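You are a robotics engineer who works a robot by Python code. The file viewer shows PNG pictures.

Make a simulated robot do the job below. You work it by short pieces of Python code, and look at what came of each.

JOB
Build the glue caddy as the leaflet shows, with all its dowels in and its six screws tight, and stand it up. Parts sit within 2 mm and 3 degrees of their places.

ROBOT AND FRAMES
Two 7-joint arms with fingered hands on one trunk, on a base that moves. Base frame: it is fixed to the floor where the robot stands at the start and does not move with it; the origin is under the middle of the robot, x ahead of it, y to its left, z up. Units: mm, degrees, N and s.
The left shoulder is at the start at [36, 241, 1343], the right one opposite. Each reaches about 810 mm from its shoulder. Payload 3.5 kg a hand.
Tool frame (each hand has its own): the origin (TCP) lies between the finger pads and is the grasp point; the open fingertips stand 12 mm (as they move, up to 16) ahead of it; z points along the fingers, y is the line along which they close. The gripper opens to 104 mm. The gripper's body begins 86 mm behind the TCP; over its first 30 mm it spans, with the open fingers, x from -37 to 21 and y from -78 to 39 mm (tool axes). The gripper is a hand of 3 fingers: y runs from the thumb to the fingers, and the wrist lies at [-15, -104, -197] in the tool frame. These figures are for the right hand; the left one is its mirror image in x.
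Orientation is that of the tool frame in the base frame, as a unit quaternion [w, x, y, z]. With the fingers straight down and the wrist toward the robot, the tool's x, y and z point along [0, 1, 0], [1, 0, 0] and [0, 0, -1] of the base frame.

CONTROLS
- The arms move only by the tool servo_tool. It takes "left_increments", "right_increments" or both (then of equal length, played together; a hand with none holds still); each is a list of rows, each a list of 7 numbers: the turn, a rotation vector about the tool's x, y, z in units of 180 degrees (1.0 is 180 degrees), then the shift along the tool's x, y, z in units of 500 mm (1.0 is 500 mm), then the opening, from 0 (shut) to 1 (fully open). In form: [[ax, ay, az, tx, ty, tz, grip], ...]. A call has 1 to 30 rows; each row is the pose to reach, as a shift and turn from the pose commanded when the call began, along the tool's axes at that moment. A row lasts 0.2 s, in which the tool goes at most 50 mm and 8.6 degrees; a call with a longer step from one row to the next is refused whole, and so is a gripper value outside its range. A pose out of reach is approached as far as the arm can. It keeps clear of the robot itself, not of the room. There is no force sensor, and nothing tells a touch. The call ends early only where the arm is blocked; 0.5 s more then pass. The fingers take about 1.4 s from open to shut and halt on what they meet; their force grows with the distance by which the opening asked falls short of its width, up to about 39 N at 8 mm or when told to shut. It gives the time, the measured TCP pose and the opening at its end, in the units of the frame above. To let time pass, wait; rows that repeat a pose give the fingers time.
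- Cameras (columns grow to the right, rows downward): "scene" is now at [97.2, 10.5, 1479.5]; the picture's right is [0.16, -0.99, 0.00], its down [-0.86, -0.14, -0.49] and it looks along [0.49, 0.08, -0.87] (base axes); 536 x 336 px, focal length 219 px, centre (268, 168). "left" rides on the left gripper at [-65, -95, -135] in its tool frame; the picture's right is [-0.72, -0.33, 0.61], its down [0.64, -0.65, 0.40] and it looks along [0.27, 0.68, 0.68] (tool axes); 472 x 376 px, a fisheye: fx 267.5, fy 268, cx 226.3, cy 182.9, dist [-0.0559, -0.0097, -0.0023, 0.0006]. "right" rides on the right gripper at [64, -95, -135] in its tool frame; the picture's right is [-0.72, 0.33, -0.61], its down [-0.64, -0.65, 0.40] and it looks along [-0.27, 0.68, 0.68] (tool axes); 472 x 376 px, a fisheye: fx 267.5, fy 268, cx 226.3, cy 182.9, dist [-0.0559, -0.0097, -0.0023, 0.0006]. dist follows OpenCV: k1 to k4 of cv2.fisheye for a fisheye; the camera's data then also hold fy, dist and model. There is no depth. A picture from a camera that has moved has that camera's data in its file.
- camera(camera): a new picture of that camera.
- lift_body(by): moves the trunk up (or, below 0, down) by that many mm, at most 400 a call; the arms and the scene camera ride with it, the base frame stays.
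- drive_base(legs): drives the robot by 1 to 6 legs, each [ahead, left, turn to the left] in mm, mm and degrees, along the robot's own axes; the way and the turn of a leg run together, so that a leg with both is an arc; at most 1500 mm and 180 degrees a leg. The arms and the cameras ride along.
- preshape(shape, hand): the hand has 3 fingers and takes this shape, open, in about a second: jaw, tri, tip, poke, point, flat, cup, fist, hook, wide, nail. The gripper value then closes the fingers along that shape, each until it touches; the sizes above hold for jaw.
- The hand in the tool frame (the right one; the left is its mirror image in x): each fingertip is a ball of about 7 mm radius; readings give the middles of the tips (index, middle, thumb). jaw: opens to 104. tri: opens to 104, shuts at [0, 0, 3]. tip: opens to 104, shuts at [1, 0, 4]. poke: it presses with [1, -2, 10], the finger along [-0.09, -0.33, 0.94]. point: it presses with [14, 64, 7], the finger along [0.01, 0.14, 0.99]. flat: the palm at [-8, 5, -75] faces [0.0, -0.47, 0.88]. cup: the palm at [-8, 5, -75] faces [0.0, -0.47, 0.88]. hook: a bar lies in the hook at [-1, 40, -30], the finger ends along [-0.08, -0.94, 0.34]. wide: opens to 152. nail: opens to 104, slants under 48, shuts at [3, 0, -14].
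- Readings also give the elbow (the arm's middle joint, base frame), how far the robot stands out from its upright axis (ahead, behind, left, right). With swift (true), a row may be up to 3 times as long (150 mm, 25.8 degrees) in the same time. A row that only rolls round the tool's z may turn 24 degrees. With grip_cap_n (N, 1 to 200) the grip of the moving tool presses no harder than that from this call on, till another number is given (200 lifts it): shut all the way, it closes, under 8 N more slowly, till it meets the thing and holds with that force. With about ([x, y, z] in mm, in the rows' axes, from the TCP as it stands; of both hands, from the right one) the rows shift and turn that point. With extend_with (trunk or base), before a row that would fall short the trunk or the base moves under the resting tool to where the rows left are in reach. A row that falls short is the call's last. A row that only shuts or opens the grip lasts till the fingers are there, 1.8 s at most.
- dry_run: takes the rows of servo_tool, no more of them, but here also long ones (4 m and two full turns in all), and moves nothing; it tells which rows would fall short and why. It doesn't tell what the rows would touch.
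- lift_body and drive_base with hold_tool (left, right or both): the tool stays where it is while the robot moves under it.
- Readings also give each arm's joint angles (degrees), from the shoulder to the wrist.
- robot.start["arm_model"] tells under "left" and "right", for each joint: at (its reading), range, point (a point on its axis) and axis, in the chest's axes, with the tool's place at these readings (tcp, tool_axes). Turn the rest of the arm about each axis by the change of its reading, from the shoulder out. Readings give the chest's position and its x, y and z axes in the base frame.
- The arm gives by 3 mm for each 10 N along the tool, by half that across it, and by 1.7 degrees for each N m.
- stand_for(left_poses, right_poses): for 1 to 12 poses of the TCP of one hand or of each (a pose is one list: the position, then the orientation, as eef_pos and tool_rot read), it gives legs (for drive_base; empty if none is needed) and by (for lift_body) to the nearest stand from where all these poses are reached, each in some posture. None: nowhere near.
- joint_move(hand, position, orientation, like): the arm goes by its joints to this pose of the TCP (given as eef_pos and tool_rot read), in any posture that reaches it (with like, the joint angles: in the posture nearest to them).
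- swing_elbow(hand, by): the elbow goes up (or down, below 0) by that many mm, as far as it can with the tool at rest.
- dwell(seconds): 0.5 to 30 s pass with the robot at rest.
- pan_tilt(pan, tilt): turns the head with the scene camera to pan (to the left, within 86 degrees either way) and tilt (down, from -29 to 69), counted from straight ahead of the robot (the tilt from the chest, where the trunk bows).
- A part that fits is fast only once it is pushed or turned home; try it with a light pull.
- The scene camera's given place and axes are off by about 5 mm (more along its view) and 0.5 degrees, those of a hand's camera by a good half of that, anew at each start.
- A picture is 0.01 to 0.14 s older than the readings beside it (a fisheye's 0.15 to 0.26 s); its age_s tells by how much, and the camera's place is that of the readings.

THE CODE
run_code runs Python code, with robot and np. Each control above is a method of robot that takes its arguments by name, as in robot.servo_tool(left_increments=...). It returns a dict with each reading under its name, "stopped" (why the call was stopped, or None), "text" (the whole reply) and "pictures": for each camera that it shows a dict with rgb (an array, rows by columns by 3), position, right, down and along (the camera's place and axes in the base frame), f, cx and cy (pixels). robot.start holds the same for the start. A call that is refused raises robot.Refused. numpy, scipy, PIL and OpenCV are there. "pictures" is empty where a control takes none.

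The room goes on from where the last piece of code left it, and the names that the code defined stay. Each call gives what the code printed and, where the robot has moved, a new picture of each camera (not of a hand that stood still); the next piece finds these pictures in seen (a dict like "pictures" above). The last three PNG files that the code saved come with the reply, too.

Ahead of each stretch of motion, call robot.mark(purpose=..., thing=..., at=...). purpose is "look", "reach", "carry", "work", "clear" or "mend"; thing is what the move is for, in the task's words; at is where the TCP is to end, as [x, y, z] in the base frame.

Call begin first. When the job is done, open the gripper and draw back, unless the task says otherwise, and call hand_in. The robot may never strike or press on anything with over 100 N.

Request:
begin()

```text
The code runs in /workdir/runs/start0.
t: 0.0
left_eef_pos: [450.9, 152.1, 1122.1]
left_tool_rot: [0.0, 0.707, 0.707, 0.0]
left_opening: 103.7
left_shape: jaw
left_fingertips: [[-6.6, 58.1, 2.9], [10.9, 59.3, 4.2], [0.0, -58.9, 2.4]]
left_joint angles: [36.0, 14.8, -26.1, 124.9, 12.8, -114.5, 33.0]
left_elbow: [222.7, 304.6, 1113.0]
right_eef_pos: [269.5, -505.9, 1095.7]
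right_tool_rot: [0.0, 0.707, 0.707, 0.0]
right_opening: 103.4
right_shape: jaw
right_fingertips: [[6.0, 58.0, 2.7], [-10.6, 58.5, 3.9], [-0.4, -59.1, 2.0]]
right_joint angles: [-25.2, 38.0, 59.1, 126.4, 65.7, -90.4, -10.3]
right_elbow: [-55.0, -448.2, 1141.1]
trunk travel left (down, up): [-438.0, 316.0]
robot x, y, heading: [5.5, -1.0, -0.1]
stands out: [526.0, 240.0, 371.0, 563.0]
chest position: [16.1, -0.4, 1344.1]
chest axes: [[0.999, 0.0, -0.0437], [0.0, 1.0, 0.0], [0.0437, 0.0, 0.999]]
head pan, tilt: [8.9, 60.6]
at 0 s; pictures: scene, right, left
```

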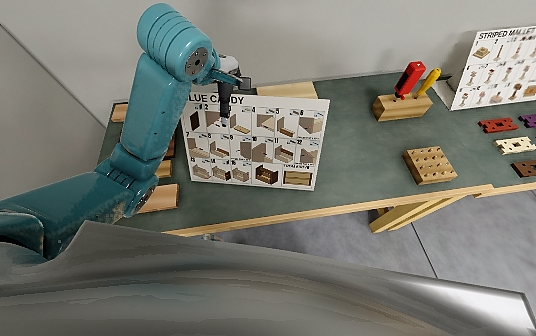

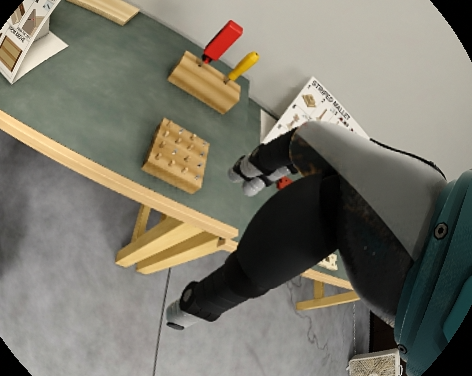

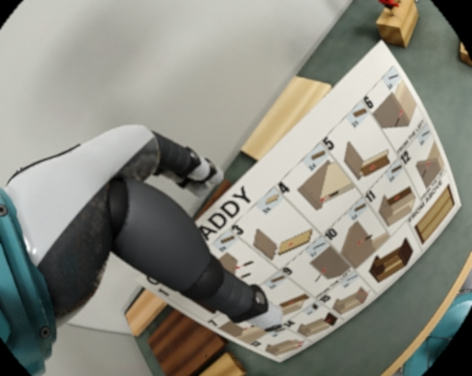

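```python
import numpy as np, cv2, os
from PIL import Image
print(os.getcwd())
print(robot.start.keys())
P=robot.start['pictures']
for k,v in P.items():
    print(k,{a:b for a,b in v.items() if a!='rgb'})
print(robot.start['text'])
print(robot.start['arm_model'])
def up(img,name,s=3,box=None):
    im=Image.fromarray(np.asarray(img,dtype=np.uint8))
    if box: im=im.crop(box)
    im=im.resize((int(im.width*s),int(im.height*s)),Image.LANCZOS); im.save(name)
up(P['scene']['rgb'],'a.png',3)
up(P['scene']['rgb'],'b.png',8,(170,80,340,200))
up(P['left']['rgb'],'c.png',3)
print([m for m in dir(robot) if not m.startswith('_')])
```

```text
/workdir/runs/start0
dict_keys(['stopped', 'text', 't', 'left_eef_pos', 'left_tool_rot', 'left_opening', 'left_shape', 'left_fingertips', 'left_joint angles', 'left_elbow', 'right_eef_pos', 'right_tool_rot', 'right_opening', 'right_shape', 'right_fingertips', 'right_joint angles', 'right_elbow', 'trunk travel left (down, up)', 'robot x, y, heading', 'stands out', 'chest position', 'chest axes', 'head pan, tilt', 'pictures', 'arm_model'])
scene {'position': array([  97.2,   10.5, 1479.5]), 'right': array([ 0.1551, -0.9879,  0.    ]), 'down': array([-0.8603, -0.1351, -0.4916]), 'along': array([ 0.4857,  0.0763, -0.8708]), 'f': 219.4, 'cx': 268.0, 'cy': 168.0, 'age_s': 0.022}
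right {'position': array([ 174.4, -441.3, 1231.8]), 'right': array([ 0.3264, -0.7177,  0.6151]), 'down': array([-0.6527, -0.6419, -0.4026]), 'along': array([ 0.6837, -0.27  , -0.6779]), 'f': 267.5, 'cx': 226.3, 'cy': 182.9, 'fy': 268.0, 'dist': array([-0.0559, -0.0097, -0.0023,  0.0006]), 'model': 'fisheye', 'age_s': 0.197}
left {'position': array([ 355.4,   87.9, 1255.9]), 'right': array([-0.3269, -0.7195, -0.6128]), 'down': array([-0.6523,  0.641 , -0.4046]), 'along': array([ 0.6838,  0.2675, -0.6788]), 'f': 267.5, 'cx': 226.3, 'cy': 182.9, 'fy': 268.0, 'dist': array([-0.0559, -0.0097, -0.0023,  0.0006]), 'model': 'fisheye', 'age_s': 0.214}
t: 0.0
left_eef_pos: [450.9, 152.1, 1122.1]
left_tool_rot: [0.0, 0.707, 0.707, 0.0]
left_opening: 103.7
left_shape: jaw
left_fingertips: [[-6.6, 58.1, 2.9], [10.9, 59.3, 4.2], [0.0, -58.9, 2.4]]
left_joint angles: [36.0, 14.8, -26.1, 124.9, 12.8, -114.5, 33.0]
left_elbow: [222.7, 304.6, 1113.0]
right_eef_pos: [269.5, -505.9, 1095.7]
right_tool_rot: [0.0, 0.707, 0.707, 0.0]
right_opening: 103.4
right_shape: jaw
right_fingertips: [[6.0, 58.0, 2.7], [-10.6, 58.5, 3.9], [-0.4, -59.1, 2.0]]
right_joint angles: [-25.2, 38.0, 59.1, 126.4, 65.7, -90.4, -10.3]
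right_elbow: [-55.0, -448.2, 1141.1]
trunk travel left (down, up): [-438.0, 316.0]
robot x, y, heading: [5.5, -1.0, -0.1]
stands out: [526.0, 240.0, 371.0, 563.0]
chest position: [16.1, -0.4, 1344.1]
chest axes: [[0.999, 0.0, -0.0437], [0.0, 1.0, 0.0], [0.0437, 0.0, 0.999]]
head pan, tilt: [8.9, 60.6]
{'left': {'at': [35.97, 14.81, -26.09, 124.94, 12.83, -114.53, 32.96], 'range': [[-66.0, 170.0], [-23.0, 147.0], [-147.0, 147.0], [2.0, 144.0], [-164.0, 164.0], [-115.0, 115.0], [-172.0, 172.0]], 'point': [[20.0, 173.5, 0.0], [20.0, 240.5, 0.0], [71.4, 263.7, -70.8], [214.0, 305.4, -223.5], [269.4, 260.3, -162.9], [330.9, 166.6, -10.4], [365.9, 166.6, -52.8]], 'axis': [[0.0, -1.0, 0.0], [0.8094, 0.0, 0.5873], [-0.5678, -0.2557, 0.7825], [-0.2211, -0.8682, -0.4442], [-0.3249, 0.495, -0.8059], [-0.4197, -0.839, -0.3462], [-0.6362, -0.0001, 0.7716]], 'slides': [False, False, False, False, False, False, False], 'tcp': [443.9, 151.6, -202.8], 'tool_axes': [[0.0, 1.0, 0.0001], [0.999, 0.0, 0.0437], [0.0437, 0.0001, -0.999]]}, 'right': {'at': [-25.25, 37.98, 59.08, 126.38, 65.66, -90.39, -10.33], 'range': [[-66.0, 170.0], [-23.0, 147.0], [-147.0, 147.0], [2.0, 144.0], [-164.0, 164.0], [-115.0, 115.0], [-172.0, 172.0]], 'point': [[20.0, -173.5, 0.0], [20.0, -240.5, 0.0], [-10.4, -296.2, -64.5], [-61.6, -445.6, -207.6], [9.7, -487.3, -163.5], [152.6, -521.3, -44.0], [187.5, -521.2, -86.5]], 'axis': [[0.0, -1.0, 0.0], [-0.9045, 0.0, 0.4265], [-0.3362, -0.6154, -0.7129], [-0.6411, -0.405, 0.6519], [0.7548, -0.1794, 0.6309], [-0.138, -0.9838, -0.1147], [0.6361, 0.0007, -0.7716]], 'slides': [False, False, False, False, False, False, False], 'tcp': [265.5, -506.0, -236.5], 'tool_axes': [[-0.0003, 1.0, 0.0007], [0.999, 0.0003, 0.0436], [0.0436, 0.0007, -0.999]]}}
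['Refused', 'start']
at 0 s; pictures: a.png, b.png, c.png
```

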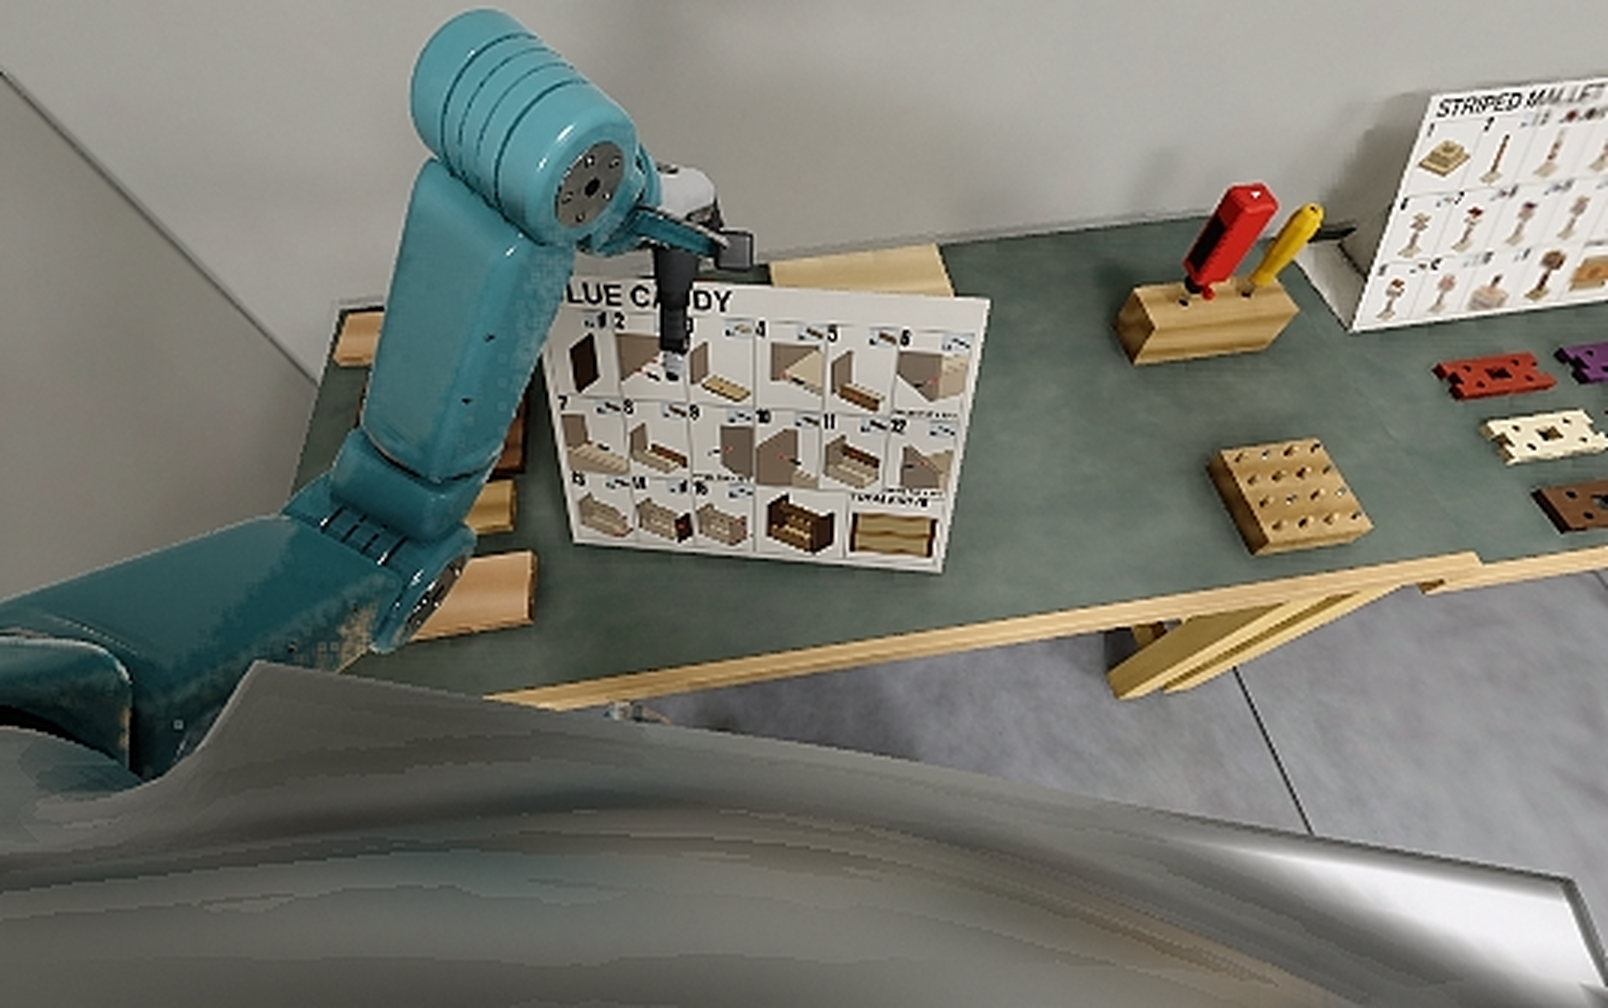

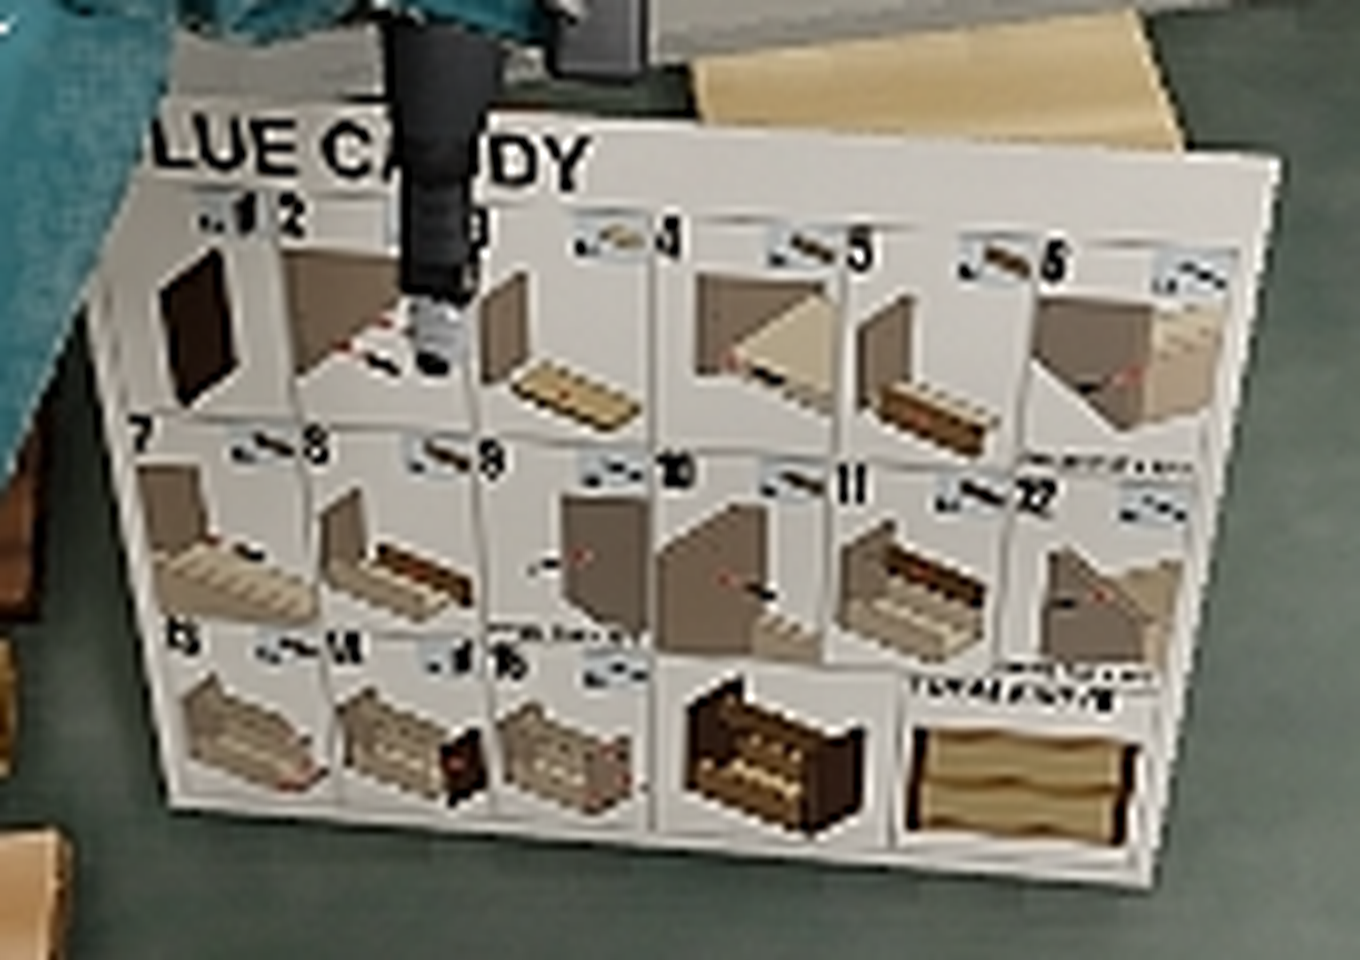

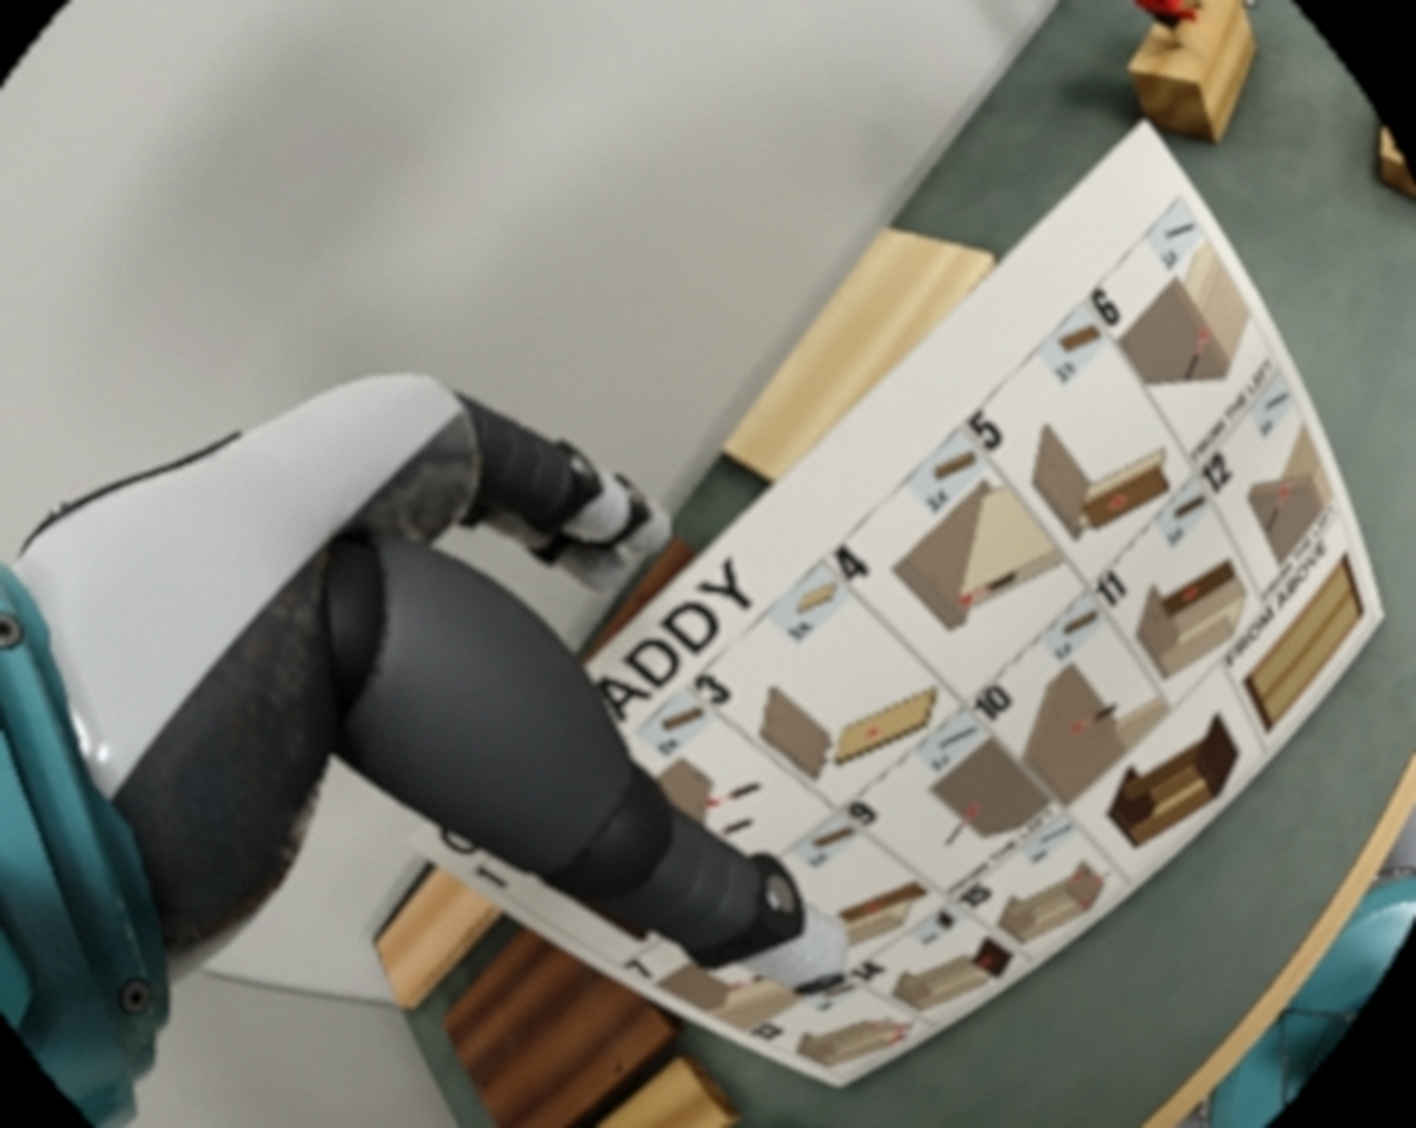

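```python
lib = r'''
import numpy as np, cv2, pickle
from PIL import Image, ImageDraw
from scipy.spatial.transform import Rotation as Rot, Slerp
np.set_printoptions(precision=2,suppress=True,linewidth=160)
def A(*a): return np.array(a if len(a)>1 else a[0],float)
def unit(v): v=np.asarray(v,float); return v/np.linalg.norm(v)
def camR(c):
    M=np.stack([c['right'],c['down'],c['along']],1).astype(float)
    u,s,vt=np.linalg.svd(M); return u@vt
def rays(c,uv):
    uv=np.atleast_2d(np.asarray(uv,float))
    x=(uv[:,0]-c['cx'])/c['f']; y=(uv[:,1]-c['cy'])/c.get('fy',c['f'])
    if c.get('model')=='fisheye':
        td=np.hypot(x,y); k=c['dist']; t=td.copy()
        for _ in range(12):
            t2=t*t
            t=t-(t*(1+k[0]*t2+k[1]*t2**2+k[2]*t2**3+k[3]*t2**4)-td)/(1+3*k[0]*t2+5*k[1]*t2**2+7*k[2]*t2**3+9*k[3]*t2**4)
        s=np.sin(t)/np.maximum(td,1e-9)
        d=np.stack([x*s,y*s,np.cos(t)],1)
    else:
        d=np.stack([x,y,np.ones_like(x)],1); d/=np.linalg.norm(d,axis=1,keepdims=True)
    return d@camR(c).T
def proj(c,P):
    P=np.asarray(P,float); sh=P.shape; P=P.reshape(-1,3)
    q=(P-c['position'])@camR(c)
    if c.get('model')=='fisheye':
        r=np.hypot(q[:,0],q[:,1]); t=np.arctan2(r,q[:,2]); k=c['dist']; t2=t*t
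        td=t*(1+k[0]*t2+k[1]*t2**2+k[2]*t2**3+k[3]*t2**4); s=td/np.maximum(r,1e-9)
        x=q[:,0]*s; y=q[:,1]*s
    else:
        x=q[:,0]/q[:,2]; y=q[:,1]/q[:,2]
    return np.stack([x*c['f']+c['cx'],y*c.get('fy',c['f'])+c['cy']],1).reshape(sh[:-1]+(2,))
def onplane(c,uv,p0,n=(0,0,1)):
    if np.isscalar(p0): p0=(0,0,p0)
    d=rays(c,uv); n=np.asarray(n,float)
    t=((np.asarray(p0,float)-c['position'])@n)/(d@n)
    r=c['position']+d*t[:,None]
    return r[0] if np.ndim(uv)==1 else r
def tri(*obs):
    M=np.zeros((3,3)); b=np.zeros(3); L=[]
    for c,uv in obs:
        d=rays(c,uv)[0]; Q=np.eye(3)-np.outer(d,d); M+=Q; b+=Q@c['position']; L.append((Q,c['position']))
    p=np.linalg.solve(M,b)
    return p,np.array([np.linalg.norm(Q@(p-o)) for Q,o in L])
def zoom(c,name,box=None,s=4,pts=None,lines=None,grid=10,gain=1.0,gamma=1.0):
    img=np.asarray(c['rgb'] if isinstance(c,dict) else c,dtype=np.uint8)
    if box is None: box=(0,0,img.shape[1],img.shape[0])
    x0,y0,x1,y1=[int(round(b)) for b in box]
    if gain!=1 or gamma!=1: img=np.clip(255*(img/255.*gain)**gamma,0,255).astype(np.uint8)
    im=Image.fromarray(img).crop((x0,y0,x1,y1)); im=im.resize((int(im.width*s),int(im.height*s)),Image.BICUBIC)
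    d=ImageDraw.Draw(im); T=lambda p:((p[0]-x0+.5)*s,(p[1]-y0+.5)*s)
    if grid:
        for x in range((x0//grid+1)*grid,x1,grid):
            X=T((x,0))[0]; d.line([(X,0),(X,8)],fill=(255,255,0)); d.text((X-8,9),str(x),fill=(255,255,0))
        for y in range((y0//grid+1)*grid,y1,grid):
            Y=T((0,y))[1]; d.line([(0,Y),(8,Y)],fill=(255,255,0)); d.text((10,Y-5),str(y),fill=(255,255,0))
    if pts is not None:
        for p in np.asarray(pts).reshape(-1,2):
            X,Y=T(p); d.line([(X-5,Y),(X+5,Y)],fill=(0,255,255)); d.line([(X,Y-5),(X,Y+5)],fill=(0,255,255))
    if lines is not None:
        for l in lines: d.line([T(p) for p in l],fill=(0,255,0))
    if name: im.save(name)
    return im
def rect(c,o,ex,ey,xr,yr,s=3,name=None,grid=20,gain=1.0,gamma=1.0,pts=None,lines=None):
    """plane o+u*ex+v*ey; u grows right, v grows down"""
    o,ex,ey=[np.asarray(a,float) for a in (o,ex,ey)]
    U=np.arange(xr[0],xr[1],1/s); V=np.arange(yr[0],yr[1],1/s)
    Pw=o+U[None,:,None]*ex+V[:,None,None]*ey
    uv=proj(c,Pw).astype(np.float32)
    img=cv2.remap(np.asarray(c['rgb'],np.uint8),uv[...,0],uv[...,1],cv2.INTER_CUBIC)
    if gain!=1 or gamma!=1: img=np.clip(255*(img/255.*gain)**gamma,0,255).astype(np.uint8)
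    im=Image.fromarray(img); d=ImageDraw.Draw(im)
    if grid:
        for x in range(int(np.ceil(xr[0]/grid))*grid,int(xr[1]),grid):
            X=(x-xr[0])*s; d.line([(X,0),(X,8)],fill=(255,255,0)); d.text((X-8,9),str(x),fill=(255,255,0))
        for y in range(int(np.ceil(yr[0]/grid))*grid,int(yr[1]),grid):
            Y=(y-yr[0])*s; d.line([(0,Y),(8,Y)],fill=(255,255,0)); d.text((10,Y-5),str(y),fill=(255,255,0))
    T=lambda p:(((p-o)@ex-xr[0])*s,((p-o)@ey-yr[0])*s)
    if pts is not None:
        for p in onplane(c,proj(c,np.asarray(pts,float).reshape(-1,3)),o,np.cross(ex,ey)):
            X,Y=T(p); d.line([(X-5,Y),(X+5,Y)],fill=(0,255,255)); d.line([(X,Y-5),(X,Y+5)],fill=(0,255,255))
    if lines is not None:
        for l in lines:
            d.line([T(p) for p in onplane(c,proj(c,np.asarray(l,float)),o,np.cross(ex,ey))],fill=(0,255,0))
    if name: im.save(name)
    return im
def top(c,z,xr,yr,s=3,name=None,**k):
    """top view; picture right = -y (labels show -y), down = -x (labels show -x)"""
    return rect(c,(0,0,z),(0,-1,0),(-1,0,0),(-yr[1],-yr[0]),(-xr[1],-xr[0]),s,name,**k)
def side(ims,name,vert=False):
    if vert:
        W=max(i.width for i in ims); H=sum(i.height for i in ims)
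    else:
        W=sum(i.width for i in ims); H=max(i.height for i in ims)
    o=Image.new('RGB',(W,H)); p=0
    for i in ims:
        o.paste(i,(0,p) if vert else (p,0)); p+=i.height if vert else i.width
    if name: o.save(name)
    return o
def q2R(q): return Rot.from_quat([q[1],q[2],q[3],q[0]]).as_matrix()
def R2q(R): x,y,z,w=Rot.from_matrix(R).as_quat(); return [float(w),float(x),float(y),float(z)]
def Rax(ax,deg): return Rot.from_rotvec(unit(ax)*np.radians(deg)).as_matrix()
def Rzy(z,y):
    z=unit(z); y=np.asarray(y,float); y=unit(y-z*(y@z)); return np.stack([np.cross(y,z),y,z],1)
DOWN=np.array([[0,1,0],[1,0,0],[0,0,-1.]])
'''
open('lib.py','w').write(lib); exec(lib)
S0=P['scene'];L0=P['left'];R0=P['right']
zoom(R0,'a.png',(0,0,320,280),5,grid=20)
zoom(S0,'b.png',(300,20,536,240),6,grid=10)
# leaflet corners
def f3(x,y): return ((x/3)-.5,(y/3)-.5)
for n,a,b in [('TR',f3(990,299),f3(1145,120)),('BR',f3(942,573),f3(1383,615)),('BL',f3(574,543),f3(842,1086)),('boardfarR',f3(935,245),f3(890,228))]:
    print(n,tri((S0,a),(L0,b)))
```

```text
TR (array([ 552.22,  -79.72, 1069.06]), array([1.78, 1.78]))
BR (array([403.43, -89.3 , 818.5 ]), array([2.92, 2.92]))
BL (array([375.1 , 314.02, 826.91]), array([1.34, 1.34]))
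boardfarR (array([907.27, -51.1 , 835.27]), array([3.75, 3.75]))
at 0 s; pictures: a.png, b.png
```

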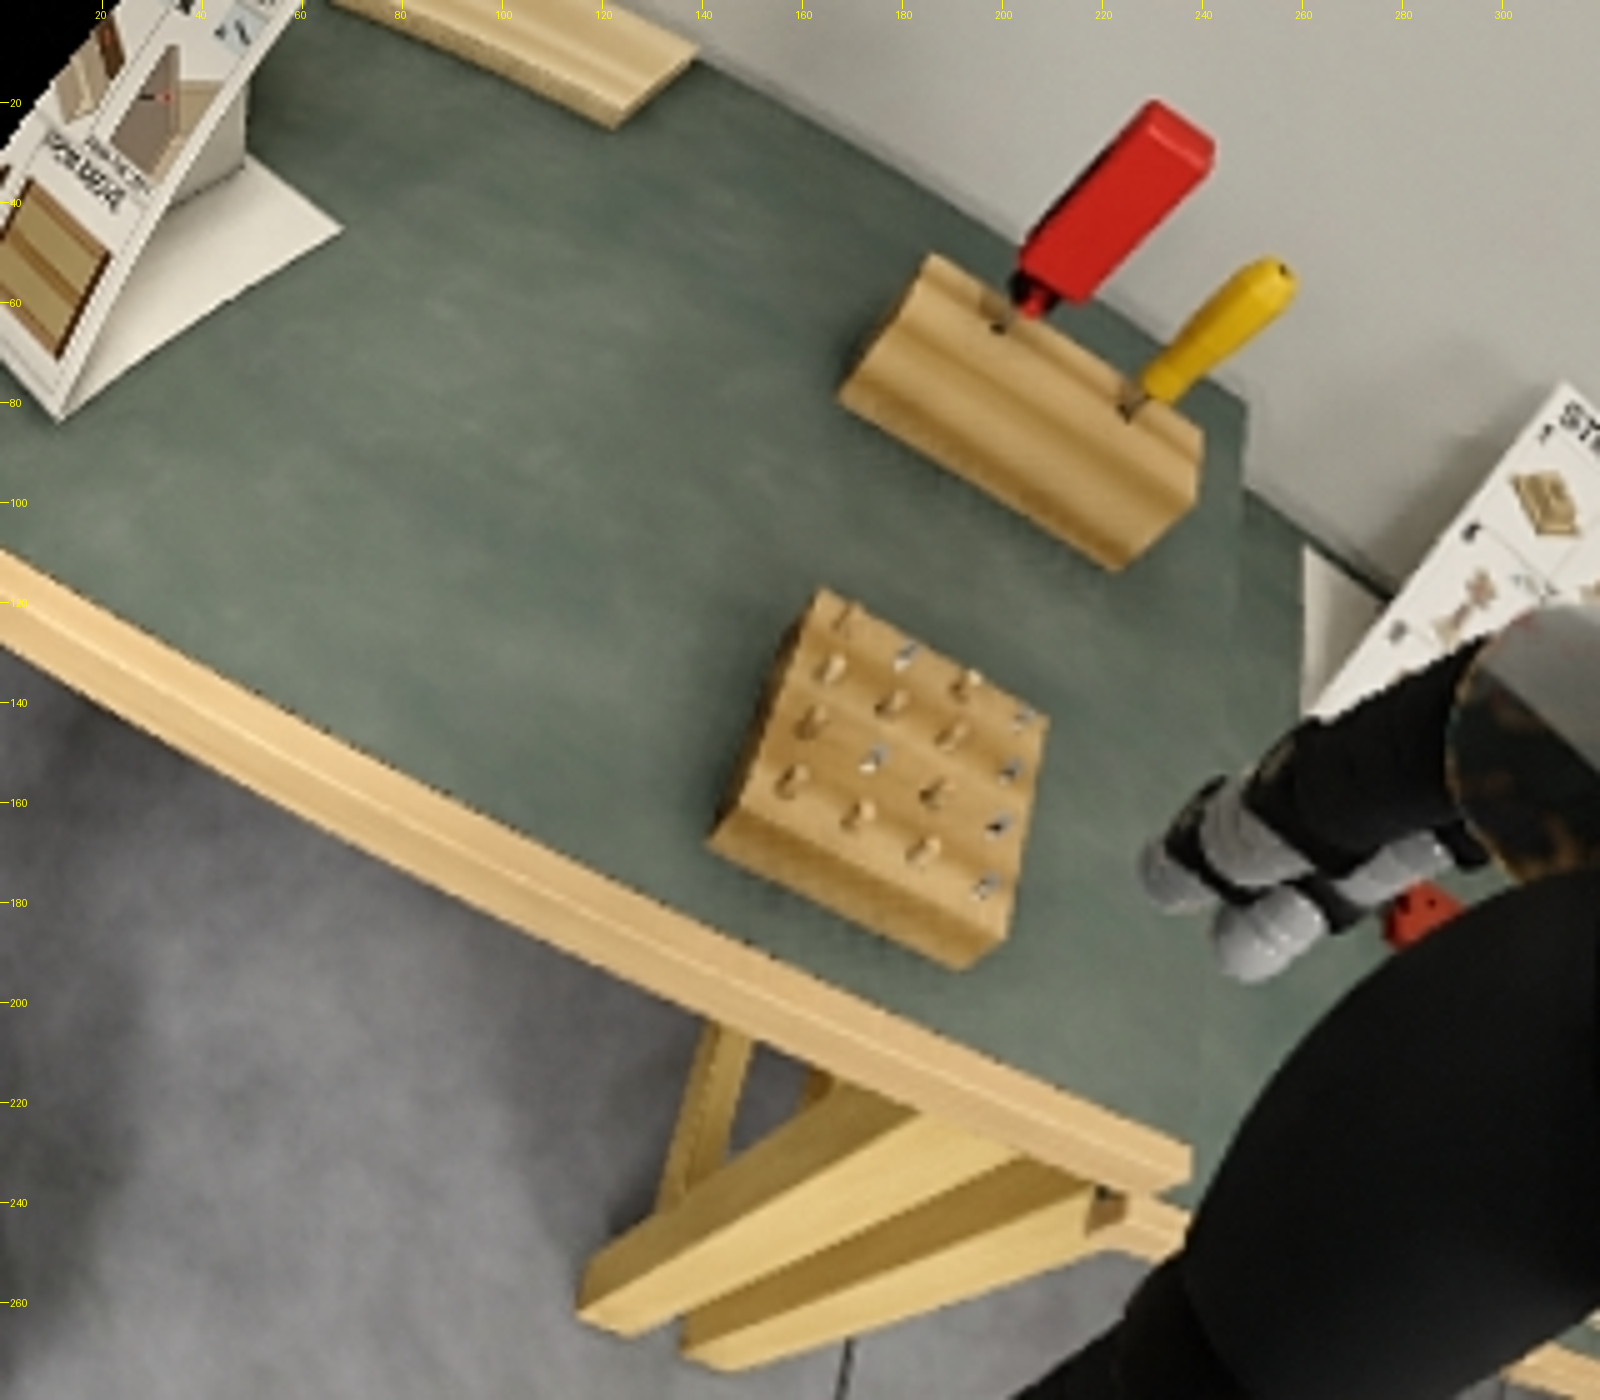

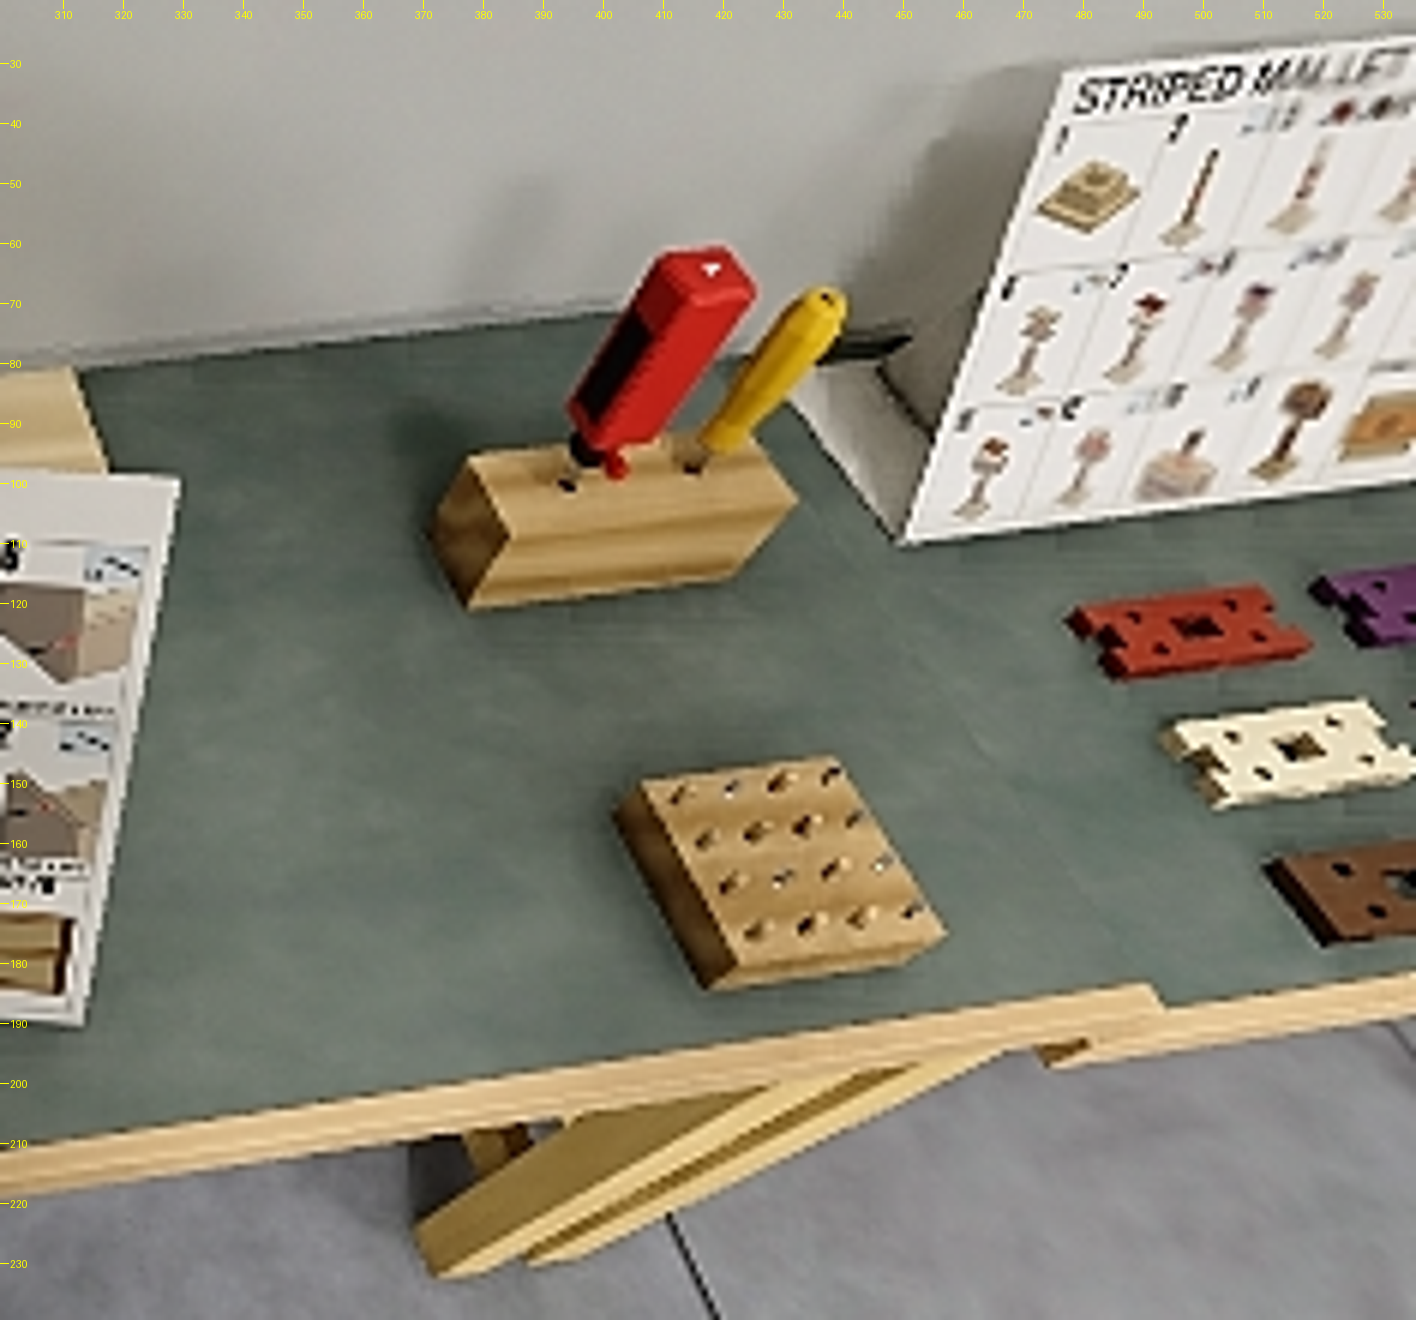

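```python
def z5(x,y): return (x/5-.5,y/5-.5)
def z6(x,y): return (300+x/6-.5,20+y/6-.5)
for n,a,b in [('blk far L',z6(640,781),z5(822,588)),('blk far R',z6(836,757),z5(1049,719)),('blk near R',z6(947,932),z5(1007,936)),('blk near L',z6(737,962),z5(742,805)),('blk near L bot',z6(706,991),z5(708,846)),
   ('rack nl bot',z6(467,609),z5(838,399)),('rack nr bot',z6(730,577),z5(1116,572)),('rack nr top',z6(798,499),z5(1196,497)),('rack fl top',z6(470,457),z5(931,253)),('hole red',z6(568,485),z5(999,326)),('hole yel',z6(693,467),z5(1127,410)),('yel top',z6(826,298),z5(1282,268)),('leaf BR',z6(83,1025),z5(60,422)),('table corner',z6(1147,984),z5(1190,1148)),('board corner',z6(72,368),z5(697,46))]:
    print(n,tri((S0,a),(R0,b)))
TRl=A(552.2,-79.7,1069);BRl=A(403.4,-89.3,820);BLl=A(375,314,824)
ex=unit(BRl-BLl); ey=BRl-TRl; ey=unit(ey-ex*(ey@ex)); print(ex,ey,np.linalg.norm(BRl-BLl),np.linalg.norm(TRl-BRl))
rect(L0,BLl,ex,ey,(-10,420),(-300,10),3.5,'a.png')
top(S0,822,(250,1000),(-800,800),1,'b.png',grid=50)
```

```text
blk far L (array([ 603.09, -403.22,  833.73]), array([3.34, 3.34]))
blk far R (array([ 638.48, -520.16,  834.64]), array([3.26, 3.26]))
blk near R (array([ 525.73, -556.41,  832.19]), array([3.87, 3.87]))
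blk near L (array([ 489.47, -440.06,  830.18]), array([3.97, 3.97]))
blk near L bot (array([ 485.63, -439.99,  800.78]), array([3.98, 3.98]))
rack nl bot (array([ 753.03, -329.31,  803.4 ]), array([3.13, 3.13]))
rack nr bot (array([ 812.74, -509.97,  800.75]), array([3.18, 3.18]))
rack nr top (array([ 810.94, -508.52,  873.97]), array([2.54, 2.54]))
rack fl top (array([ 817.46, -307.  ,  872.78]), array([3.28, 3.28]))
hole red (array([ 800.  , -365.88,  875.07]), array([2.32, 2.32]))
hole yel (array([ 830.89, -448.21,  873.12]), array([2.73, 2.73]))
yel top (array([ 829.69, -449.92,  998.46]), array([1.83, 1.83]))
leaf BR (array([408.27, -92.75, 804.85]), array([3.7, 3.7]))
table corner (array([ 533.38, -694.01,  793.99]), array([4.13, 4.13]))
board corner (array([923.46, -52.08, 824.94]), array([3.47, 3.47]))
[ 0.07 -1.   -0.01] [-0.51 -0.03 -0.86] 404.3185006897409 290.2319761845686
at 0 s; pictures: a.png, b.png
```

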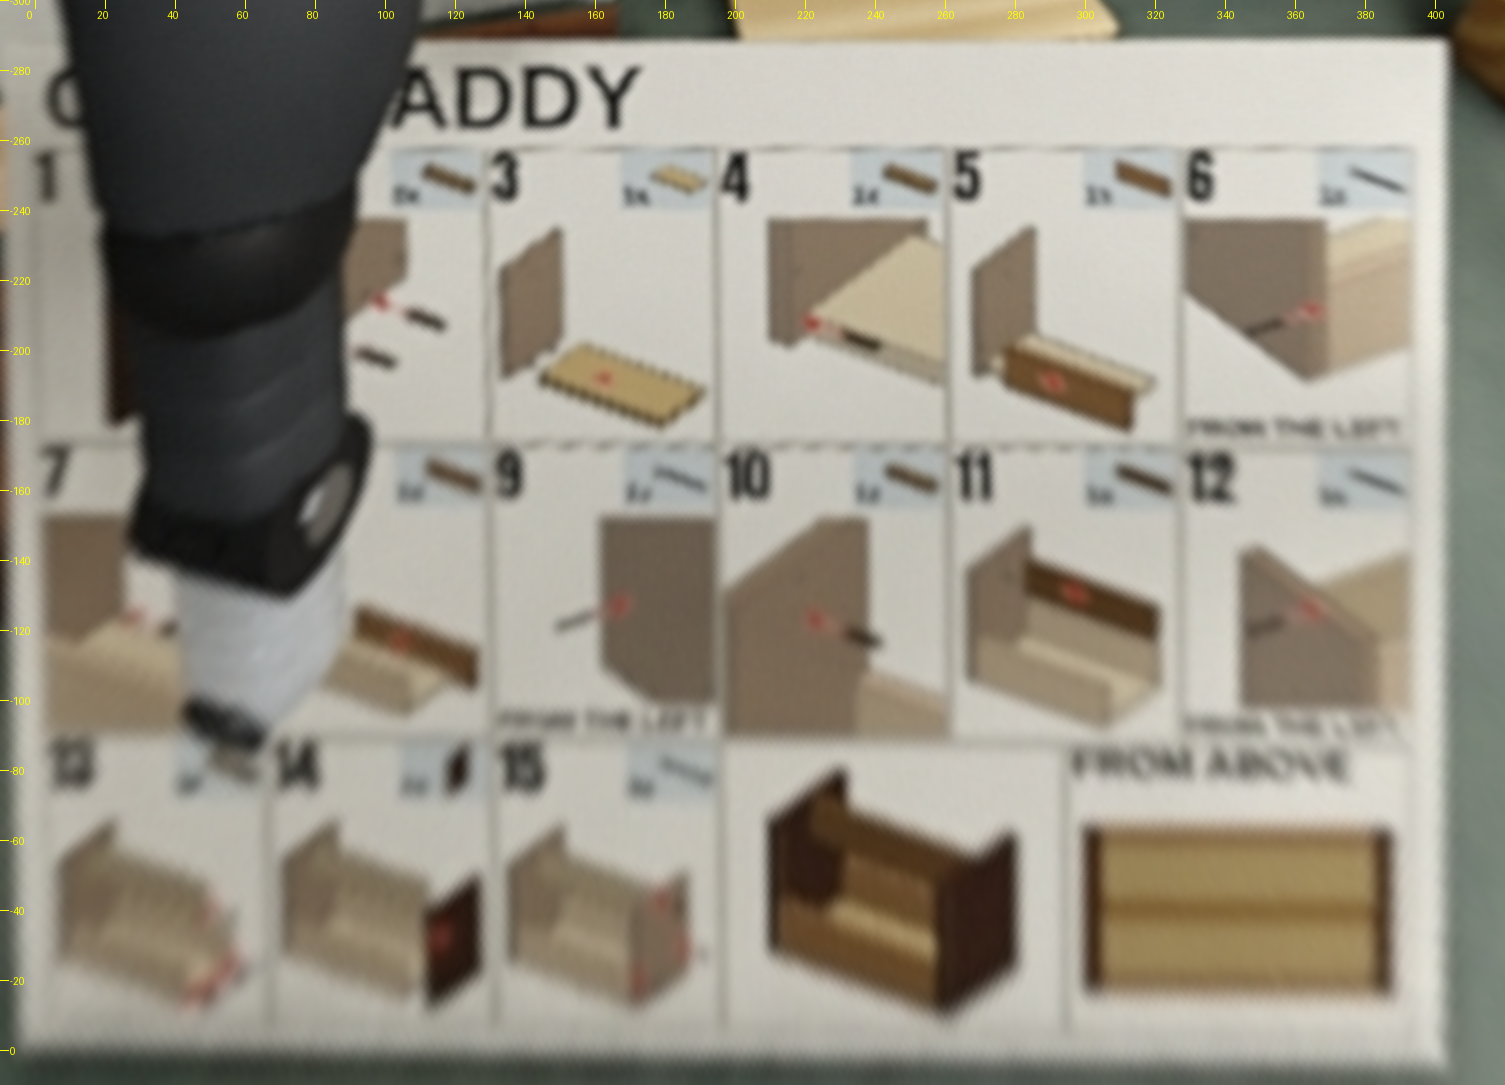

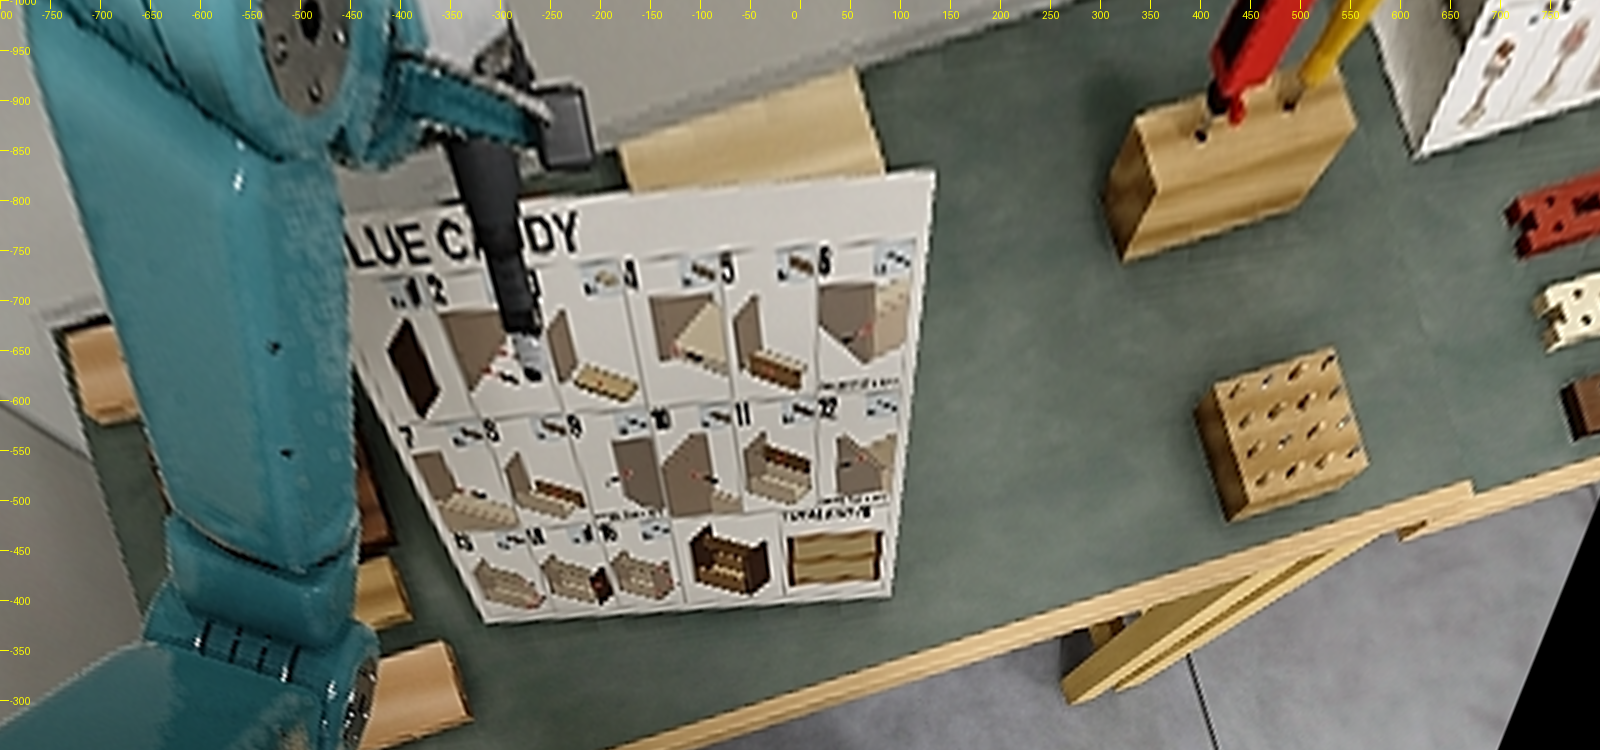

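```python
lib2 = r'''
TH=np.radians(17.4)
EX=A(np.cos(TH),np.sin(TH),0); EY=A(-np.sin(TH),np.cos(TH),0); EZ=A(0,0,1)
RB=np.stack([EX,EY,EZ],1)
def W(p,*a): return RB@(A(p,*a) if a else np.asarray(p,float))     # bench -> base
def B(p): return np.asarray(p,float)@RB                             # base -> bench
def topb(c,z,xr,yr,s=3,name=None,**k):
    return rect(c,(0,0,z),-EY,-EX,(-yr[1],-yr[0]),(-xr[1],-xr[0]),s,name,**k)
def meas(h,r=None):
    r=r or ST['r']; return A(r[h+'_eef_pos']),q2R(r[h+'_tool_rot'])
def keep(r):
    ST['r']=r
    for k,c in (r.get('pictures') or {}).items():
        c=dict(c); c['name']=k; c['t']=r['t']
        for key in ('left_eef_pos','left_tool_rot','right_eef_pos','right_tool_rot','left_opening','right_opening','left_fingertips','right_fingertips','robot x, y, heading','head pan, tilt','chest position','chest axes'):
            if key in r: c[key]=r[key]
        c['id']=len(PICS); PICS.append(c); LAST[k]=c
    return r
def snap(k):
    r=robot.camera(camera=k)
    rr=dict(ST['r']); rr.update(r); keep(rr); return LAST[k]
def resync(hs=('left','right')):
    for h in hs: CMD[h]=meas(h)
def status(hs=('left','right')):
    r=ST['r']
    for h in hs:
        p,R=meas(h); dp=p-CMD[h][0]; da=np.degrees(Rot.from_matrix(R@CMD[h][1].T).as_rotvec())
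        print(h,'bench',B(p),'off',B(dp),'ang',B(da),'open',r[h+'_opening'],'q',r[h+'_joint angles'],'elbow',B(r[h+'_elbow']).round())
    x,y,hd=r['robot x, y, heading']; print('t',r['t'],'robot bench',B([x,y,0])[:2],'head',hd,'chest z',r['chest position'][2],'stopped',r['stopped'])
def plan(p0,R0,g0,wps,v=40,w=7.5,blend=0,ease=True):
    """wps: list of (p,R,g); gives rows of absolute poses. corners rounded by blend (mm)"""
    Ps=[np.asarray(p0,float)];Rs=[R0];G=[g0]
    for wp in wps:
        wp=list(wp)+[None]*(3-len(wp))
        Ps.append(Ps[-1] if wp[0] is None else np.asarray(wp[0],float)); Rs.append(Rs[-1] if wp[1] is None else wp[1]); G.append(G[-1] if wp[2] is None else wp[2])
    Ps=np.array(Ps); RR=Rot.from_matrix(np.array(Rs))
    seg=[max(np.linalg.norm(Ps[i+1]-Ps[i])/v,np.degrees((RR[i+1]*RR[i].inv()).magnitude())/w,1e-3) for i in range(len(Ps)-1)]
    T=np.r_[0,np.cumsum(seg)]; sl=Slerp(T,RR)
    n=max(1,int(np.ceil(T[-1]-1e-6)))
    if ease and n>=3:
        wt=np.r_[.5,np.ones(n-1),.6,.25]; ts=np.cumsum(wt)/wt.sum()*T[-1]
    else: ts=np.arange(1,n+1)/n*T[-1]
    ts=np.minimum(ts,T[-1]); out=[]
    pos=lambda t:np.array([np.interp(t,T,Ps[:,k]) for k in range(3)])
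    for t in ts:
        b=min(blend/v,t,T[-1]-t)
        p=np.mean([pos(s) for s in np.linspace(t-b,t+b,9)],0) if b>0 else pos(t)
        out.append((p,sl(t).as_matrix(),float(np.interp(t,T,G))))
    return out
def torows(h,poses,base=None):
    p0,R0=base or CMD[h]
    return [[float(x) for x in np.r_[Rot.from_matrix(R0.T@R).as_rotvec()/np.pi,R0.T@(p-p0)/500,min(1,max(0,g))]] for p,R,g in poses]
def play(d,quiet=False,**kw):
    n=max(len(v) for v in d.values())
    d={h:list(v)+[v[-1]]*(n-len(v)) for h,v in d.items()}
    k=int(np.ceil(n/30)); m=int(np.ceil(n/k))
    for i in range(0,n,m):
        args={h+'_increments':torows(h,v[i:i+m]) for h,v in d.items()}
        r=keep(robot.servo_tool(**args,**kw))
        for h,v in d.items():
            e=v[i:i+m][-1]; CMD[h]=(e[0],e[1]); GR[h]=e[2]
        if r['stopped']:
            print('STOPPED',r['stopped']); resync(list(d)); status(list(d)); raise RuntimeError('stopped')
    extra=[l for l in r['text'].split('\n') if l.split(':')[0] not in r]
    if extra and not quiet: print('NOTE',extra)
    if not quiet: status(list(d))
    return r
def P_(h,wps,**k): return plan(*CMD[h],GR[h],wps,**k)
def go(h,wps,v=40,w=7.5,blend=0,ease=True,quiet=False,**kw):
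    return play({h:P_(h,wps,v=v,w=w,blend=blend,ease=ease)},quiet=quiet,**kw)
def grip(h,g,quiet=False,**kw): return play({h:[(CMD[h][0],CMD[h][1],g)]},quiet=quiet,**kw)
def dry(h,wps):
    ps=plan(*CMD[h],GR[h],wps,v=120,w=25,ease=False)
    r=robot.dry_run(**{h+'_increments':torows(h,ps[:30])}); print(r['text']); return r
def mark(p,t,at=None):
    robot.mark(purpose=p,thing=t,at=[float(round(x,1)) for x in at]) if at is not None else robot.mark(purpose=p,thing=t)
def head(pan,tilt): return keep(robot.pan_tilt(pan=float(pan),tilt=float(tilt)))
def yawR(a): return Rax(EZ,a)@RB@DOWN    # fingers down, yaw a from the bench's depth axis
def legs_to(X,Y,hd=17.4):
    x,y,h=ST['r']['robot x, y, heading']; d=W(X,Y,0)-A(x,y,0); d=Rax(EZ,-h)@d
    return [float(d[0]),float(d[1]),float(hd-h)]
'''
open('lib2.py','w').write(lib2); exec(lib2)
ST={};PICS=[];LAST={};CMD={};GR={'left':1.,'right':1.}
keep(robot.start); resync(); status()
mark('look','the parts of the glue caddy',CMD['left'][0])
r=head(55,48); print(r['text'])
zoom(LAST['scene'],'a.png',s=3,grid=20)
```

```text
left bench [ 475.75   10.3  1122.1 ] off [0. 0. 0.] ang [0. 0. 0.] open 103.7 q [36.0, 14.8, -26.1, 124.9, 12.8, -114.5, 33.0] elbow [ 304.  224. 1113.]
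right bench [ 105.88 -563.34 1095.7 ] off [0. 0. 0.] ang [0. 0. 0.] open 103.4 q [-25.2, 38.0, 59.1, 126.4, 65.7, -90.4, -10.3] elbow [-187. -411. 1141.]
t 0.0 robot bench [ 4.95 -2.6 ] head -0.1 chest z 1344.1 stopped None
t: 1.5
left_eef_pos: [450.9, 152.1, 1122.1]
left_tool_rot: [0.0, 0.707, 0.707, 0.0]
left_opening: 103.7
left_shape: jaw
left_fingertips: [[-6.6, 58.1, 2.9], [10.9, 59.3, 4.2], [0.0, -58.9, 2.4]]
left_joint angles: [36.0, 14.8, -26.1, 124.9, 12.8, -114.5, 33.0]
left_elbow: [222.7, 304.6, 1113.0]
right_eef_pos: [269.5, -505.9, 1095.7]
right_tool_rot: [0.0, 0.707, 0.707, 0.0]
right_opening: 103.4
right_shape: jaw
right_fingertips: [[6.0, 58.0, 2.7], [-10.6, 58.5, 3.9], [-0.4, -59.1, 2.0]]
right_joint angles: [-25.2, 38.0, 59.1, 126.4, 65.7, -90.4, -10.3]
right_elbow: [-55.0, -448.2, 1141.1]
trunk travel left (down, up): [-438.0, 316.0]
robot x, y, heading: [5.5, -1.0, -0.1]
stands out: [526.0, 240.0, 371.0, 563.0]
chest position: [16.1, -0.4, 1344.1]
chest axes: [[0.999, 0.0, -0.0437], [0.0, 1.0, 0.0], [0.0437, 0.0, 0.999]]
head pan, tilt: [54.9, 48.0]
at 2 s; pictures: scene, a.png
```

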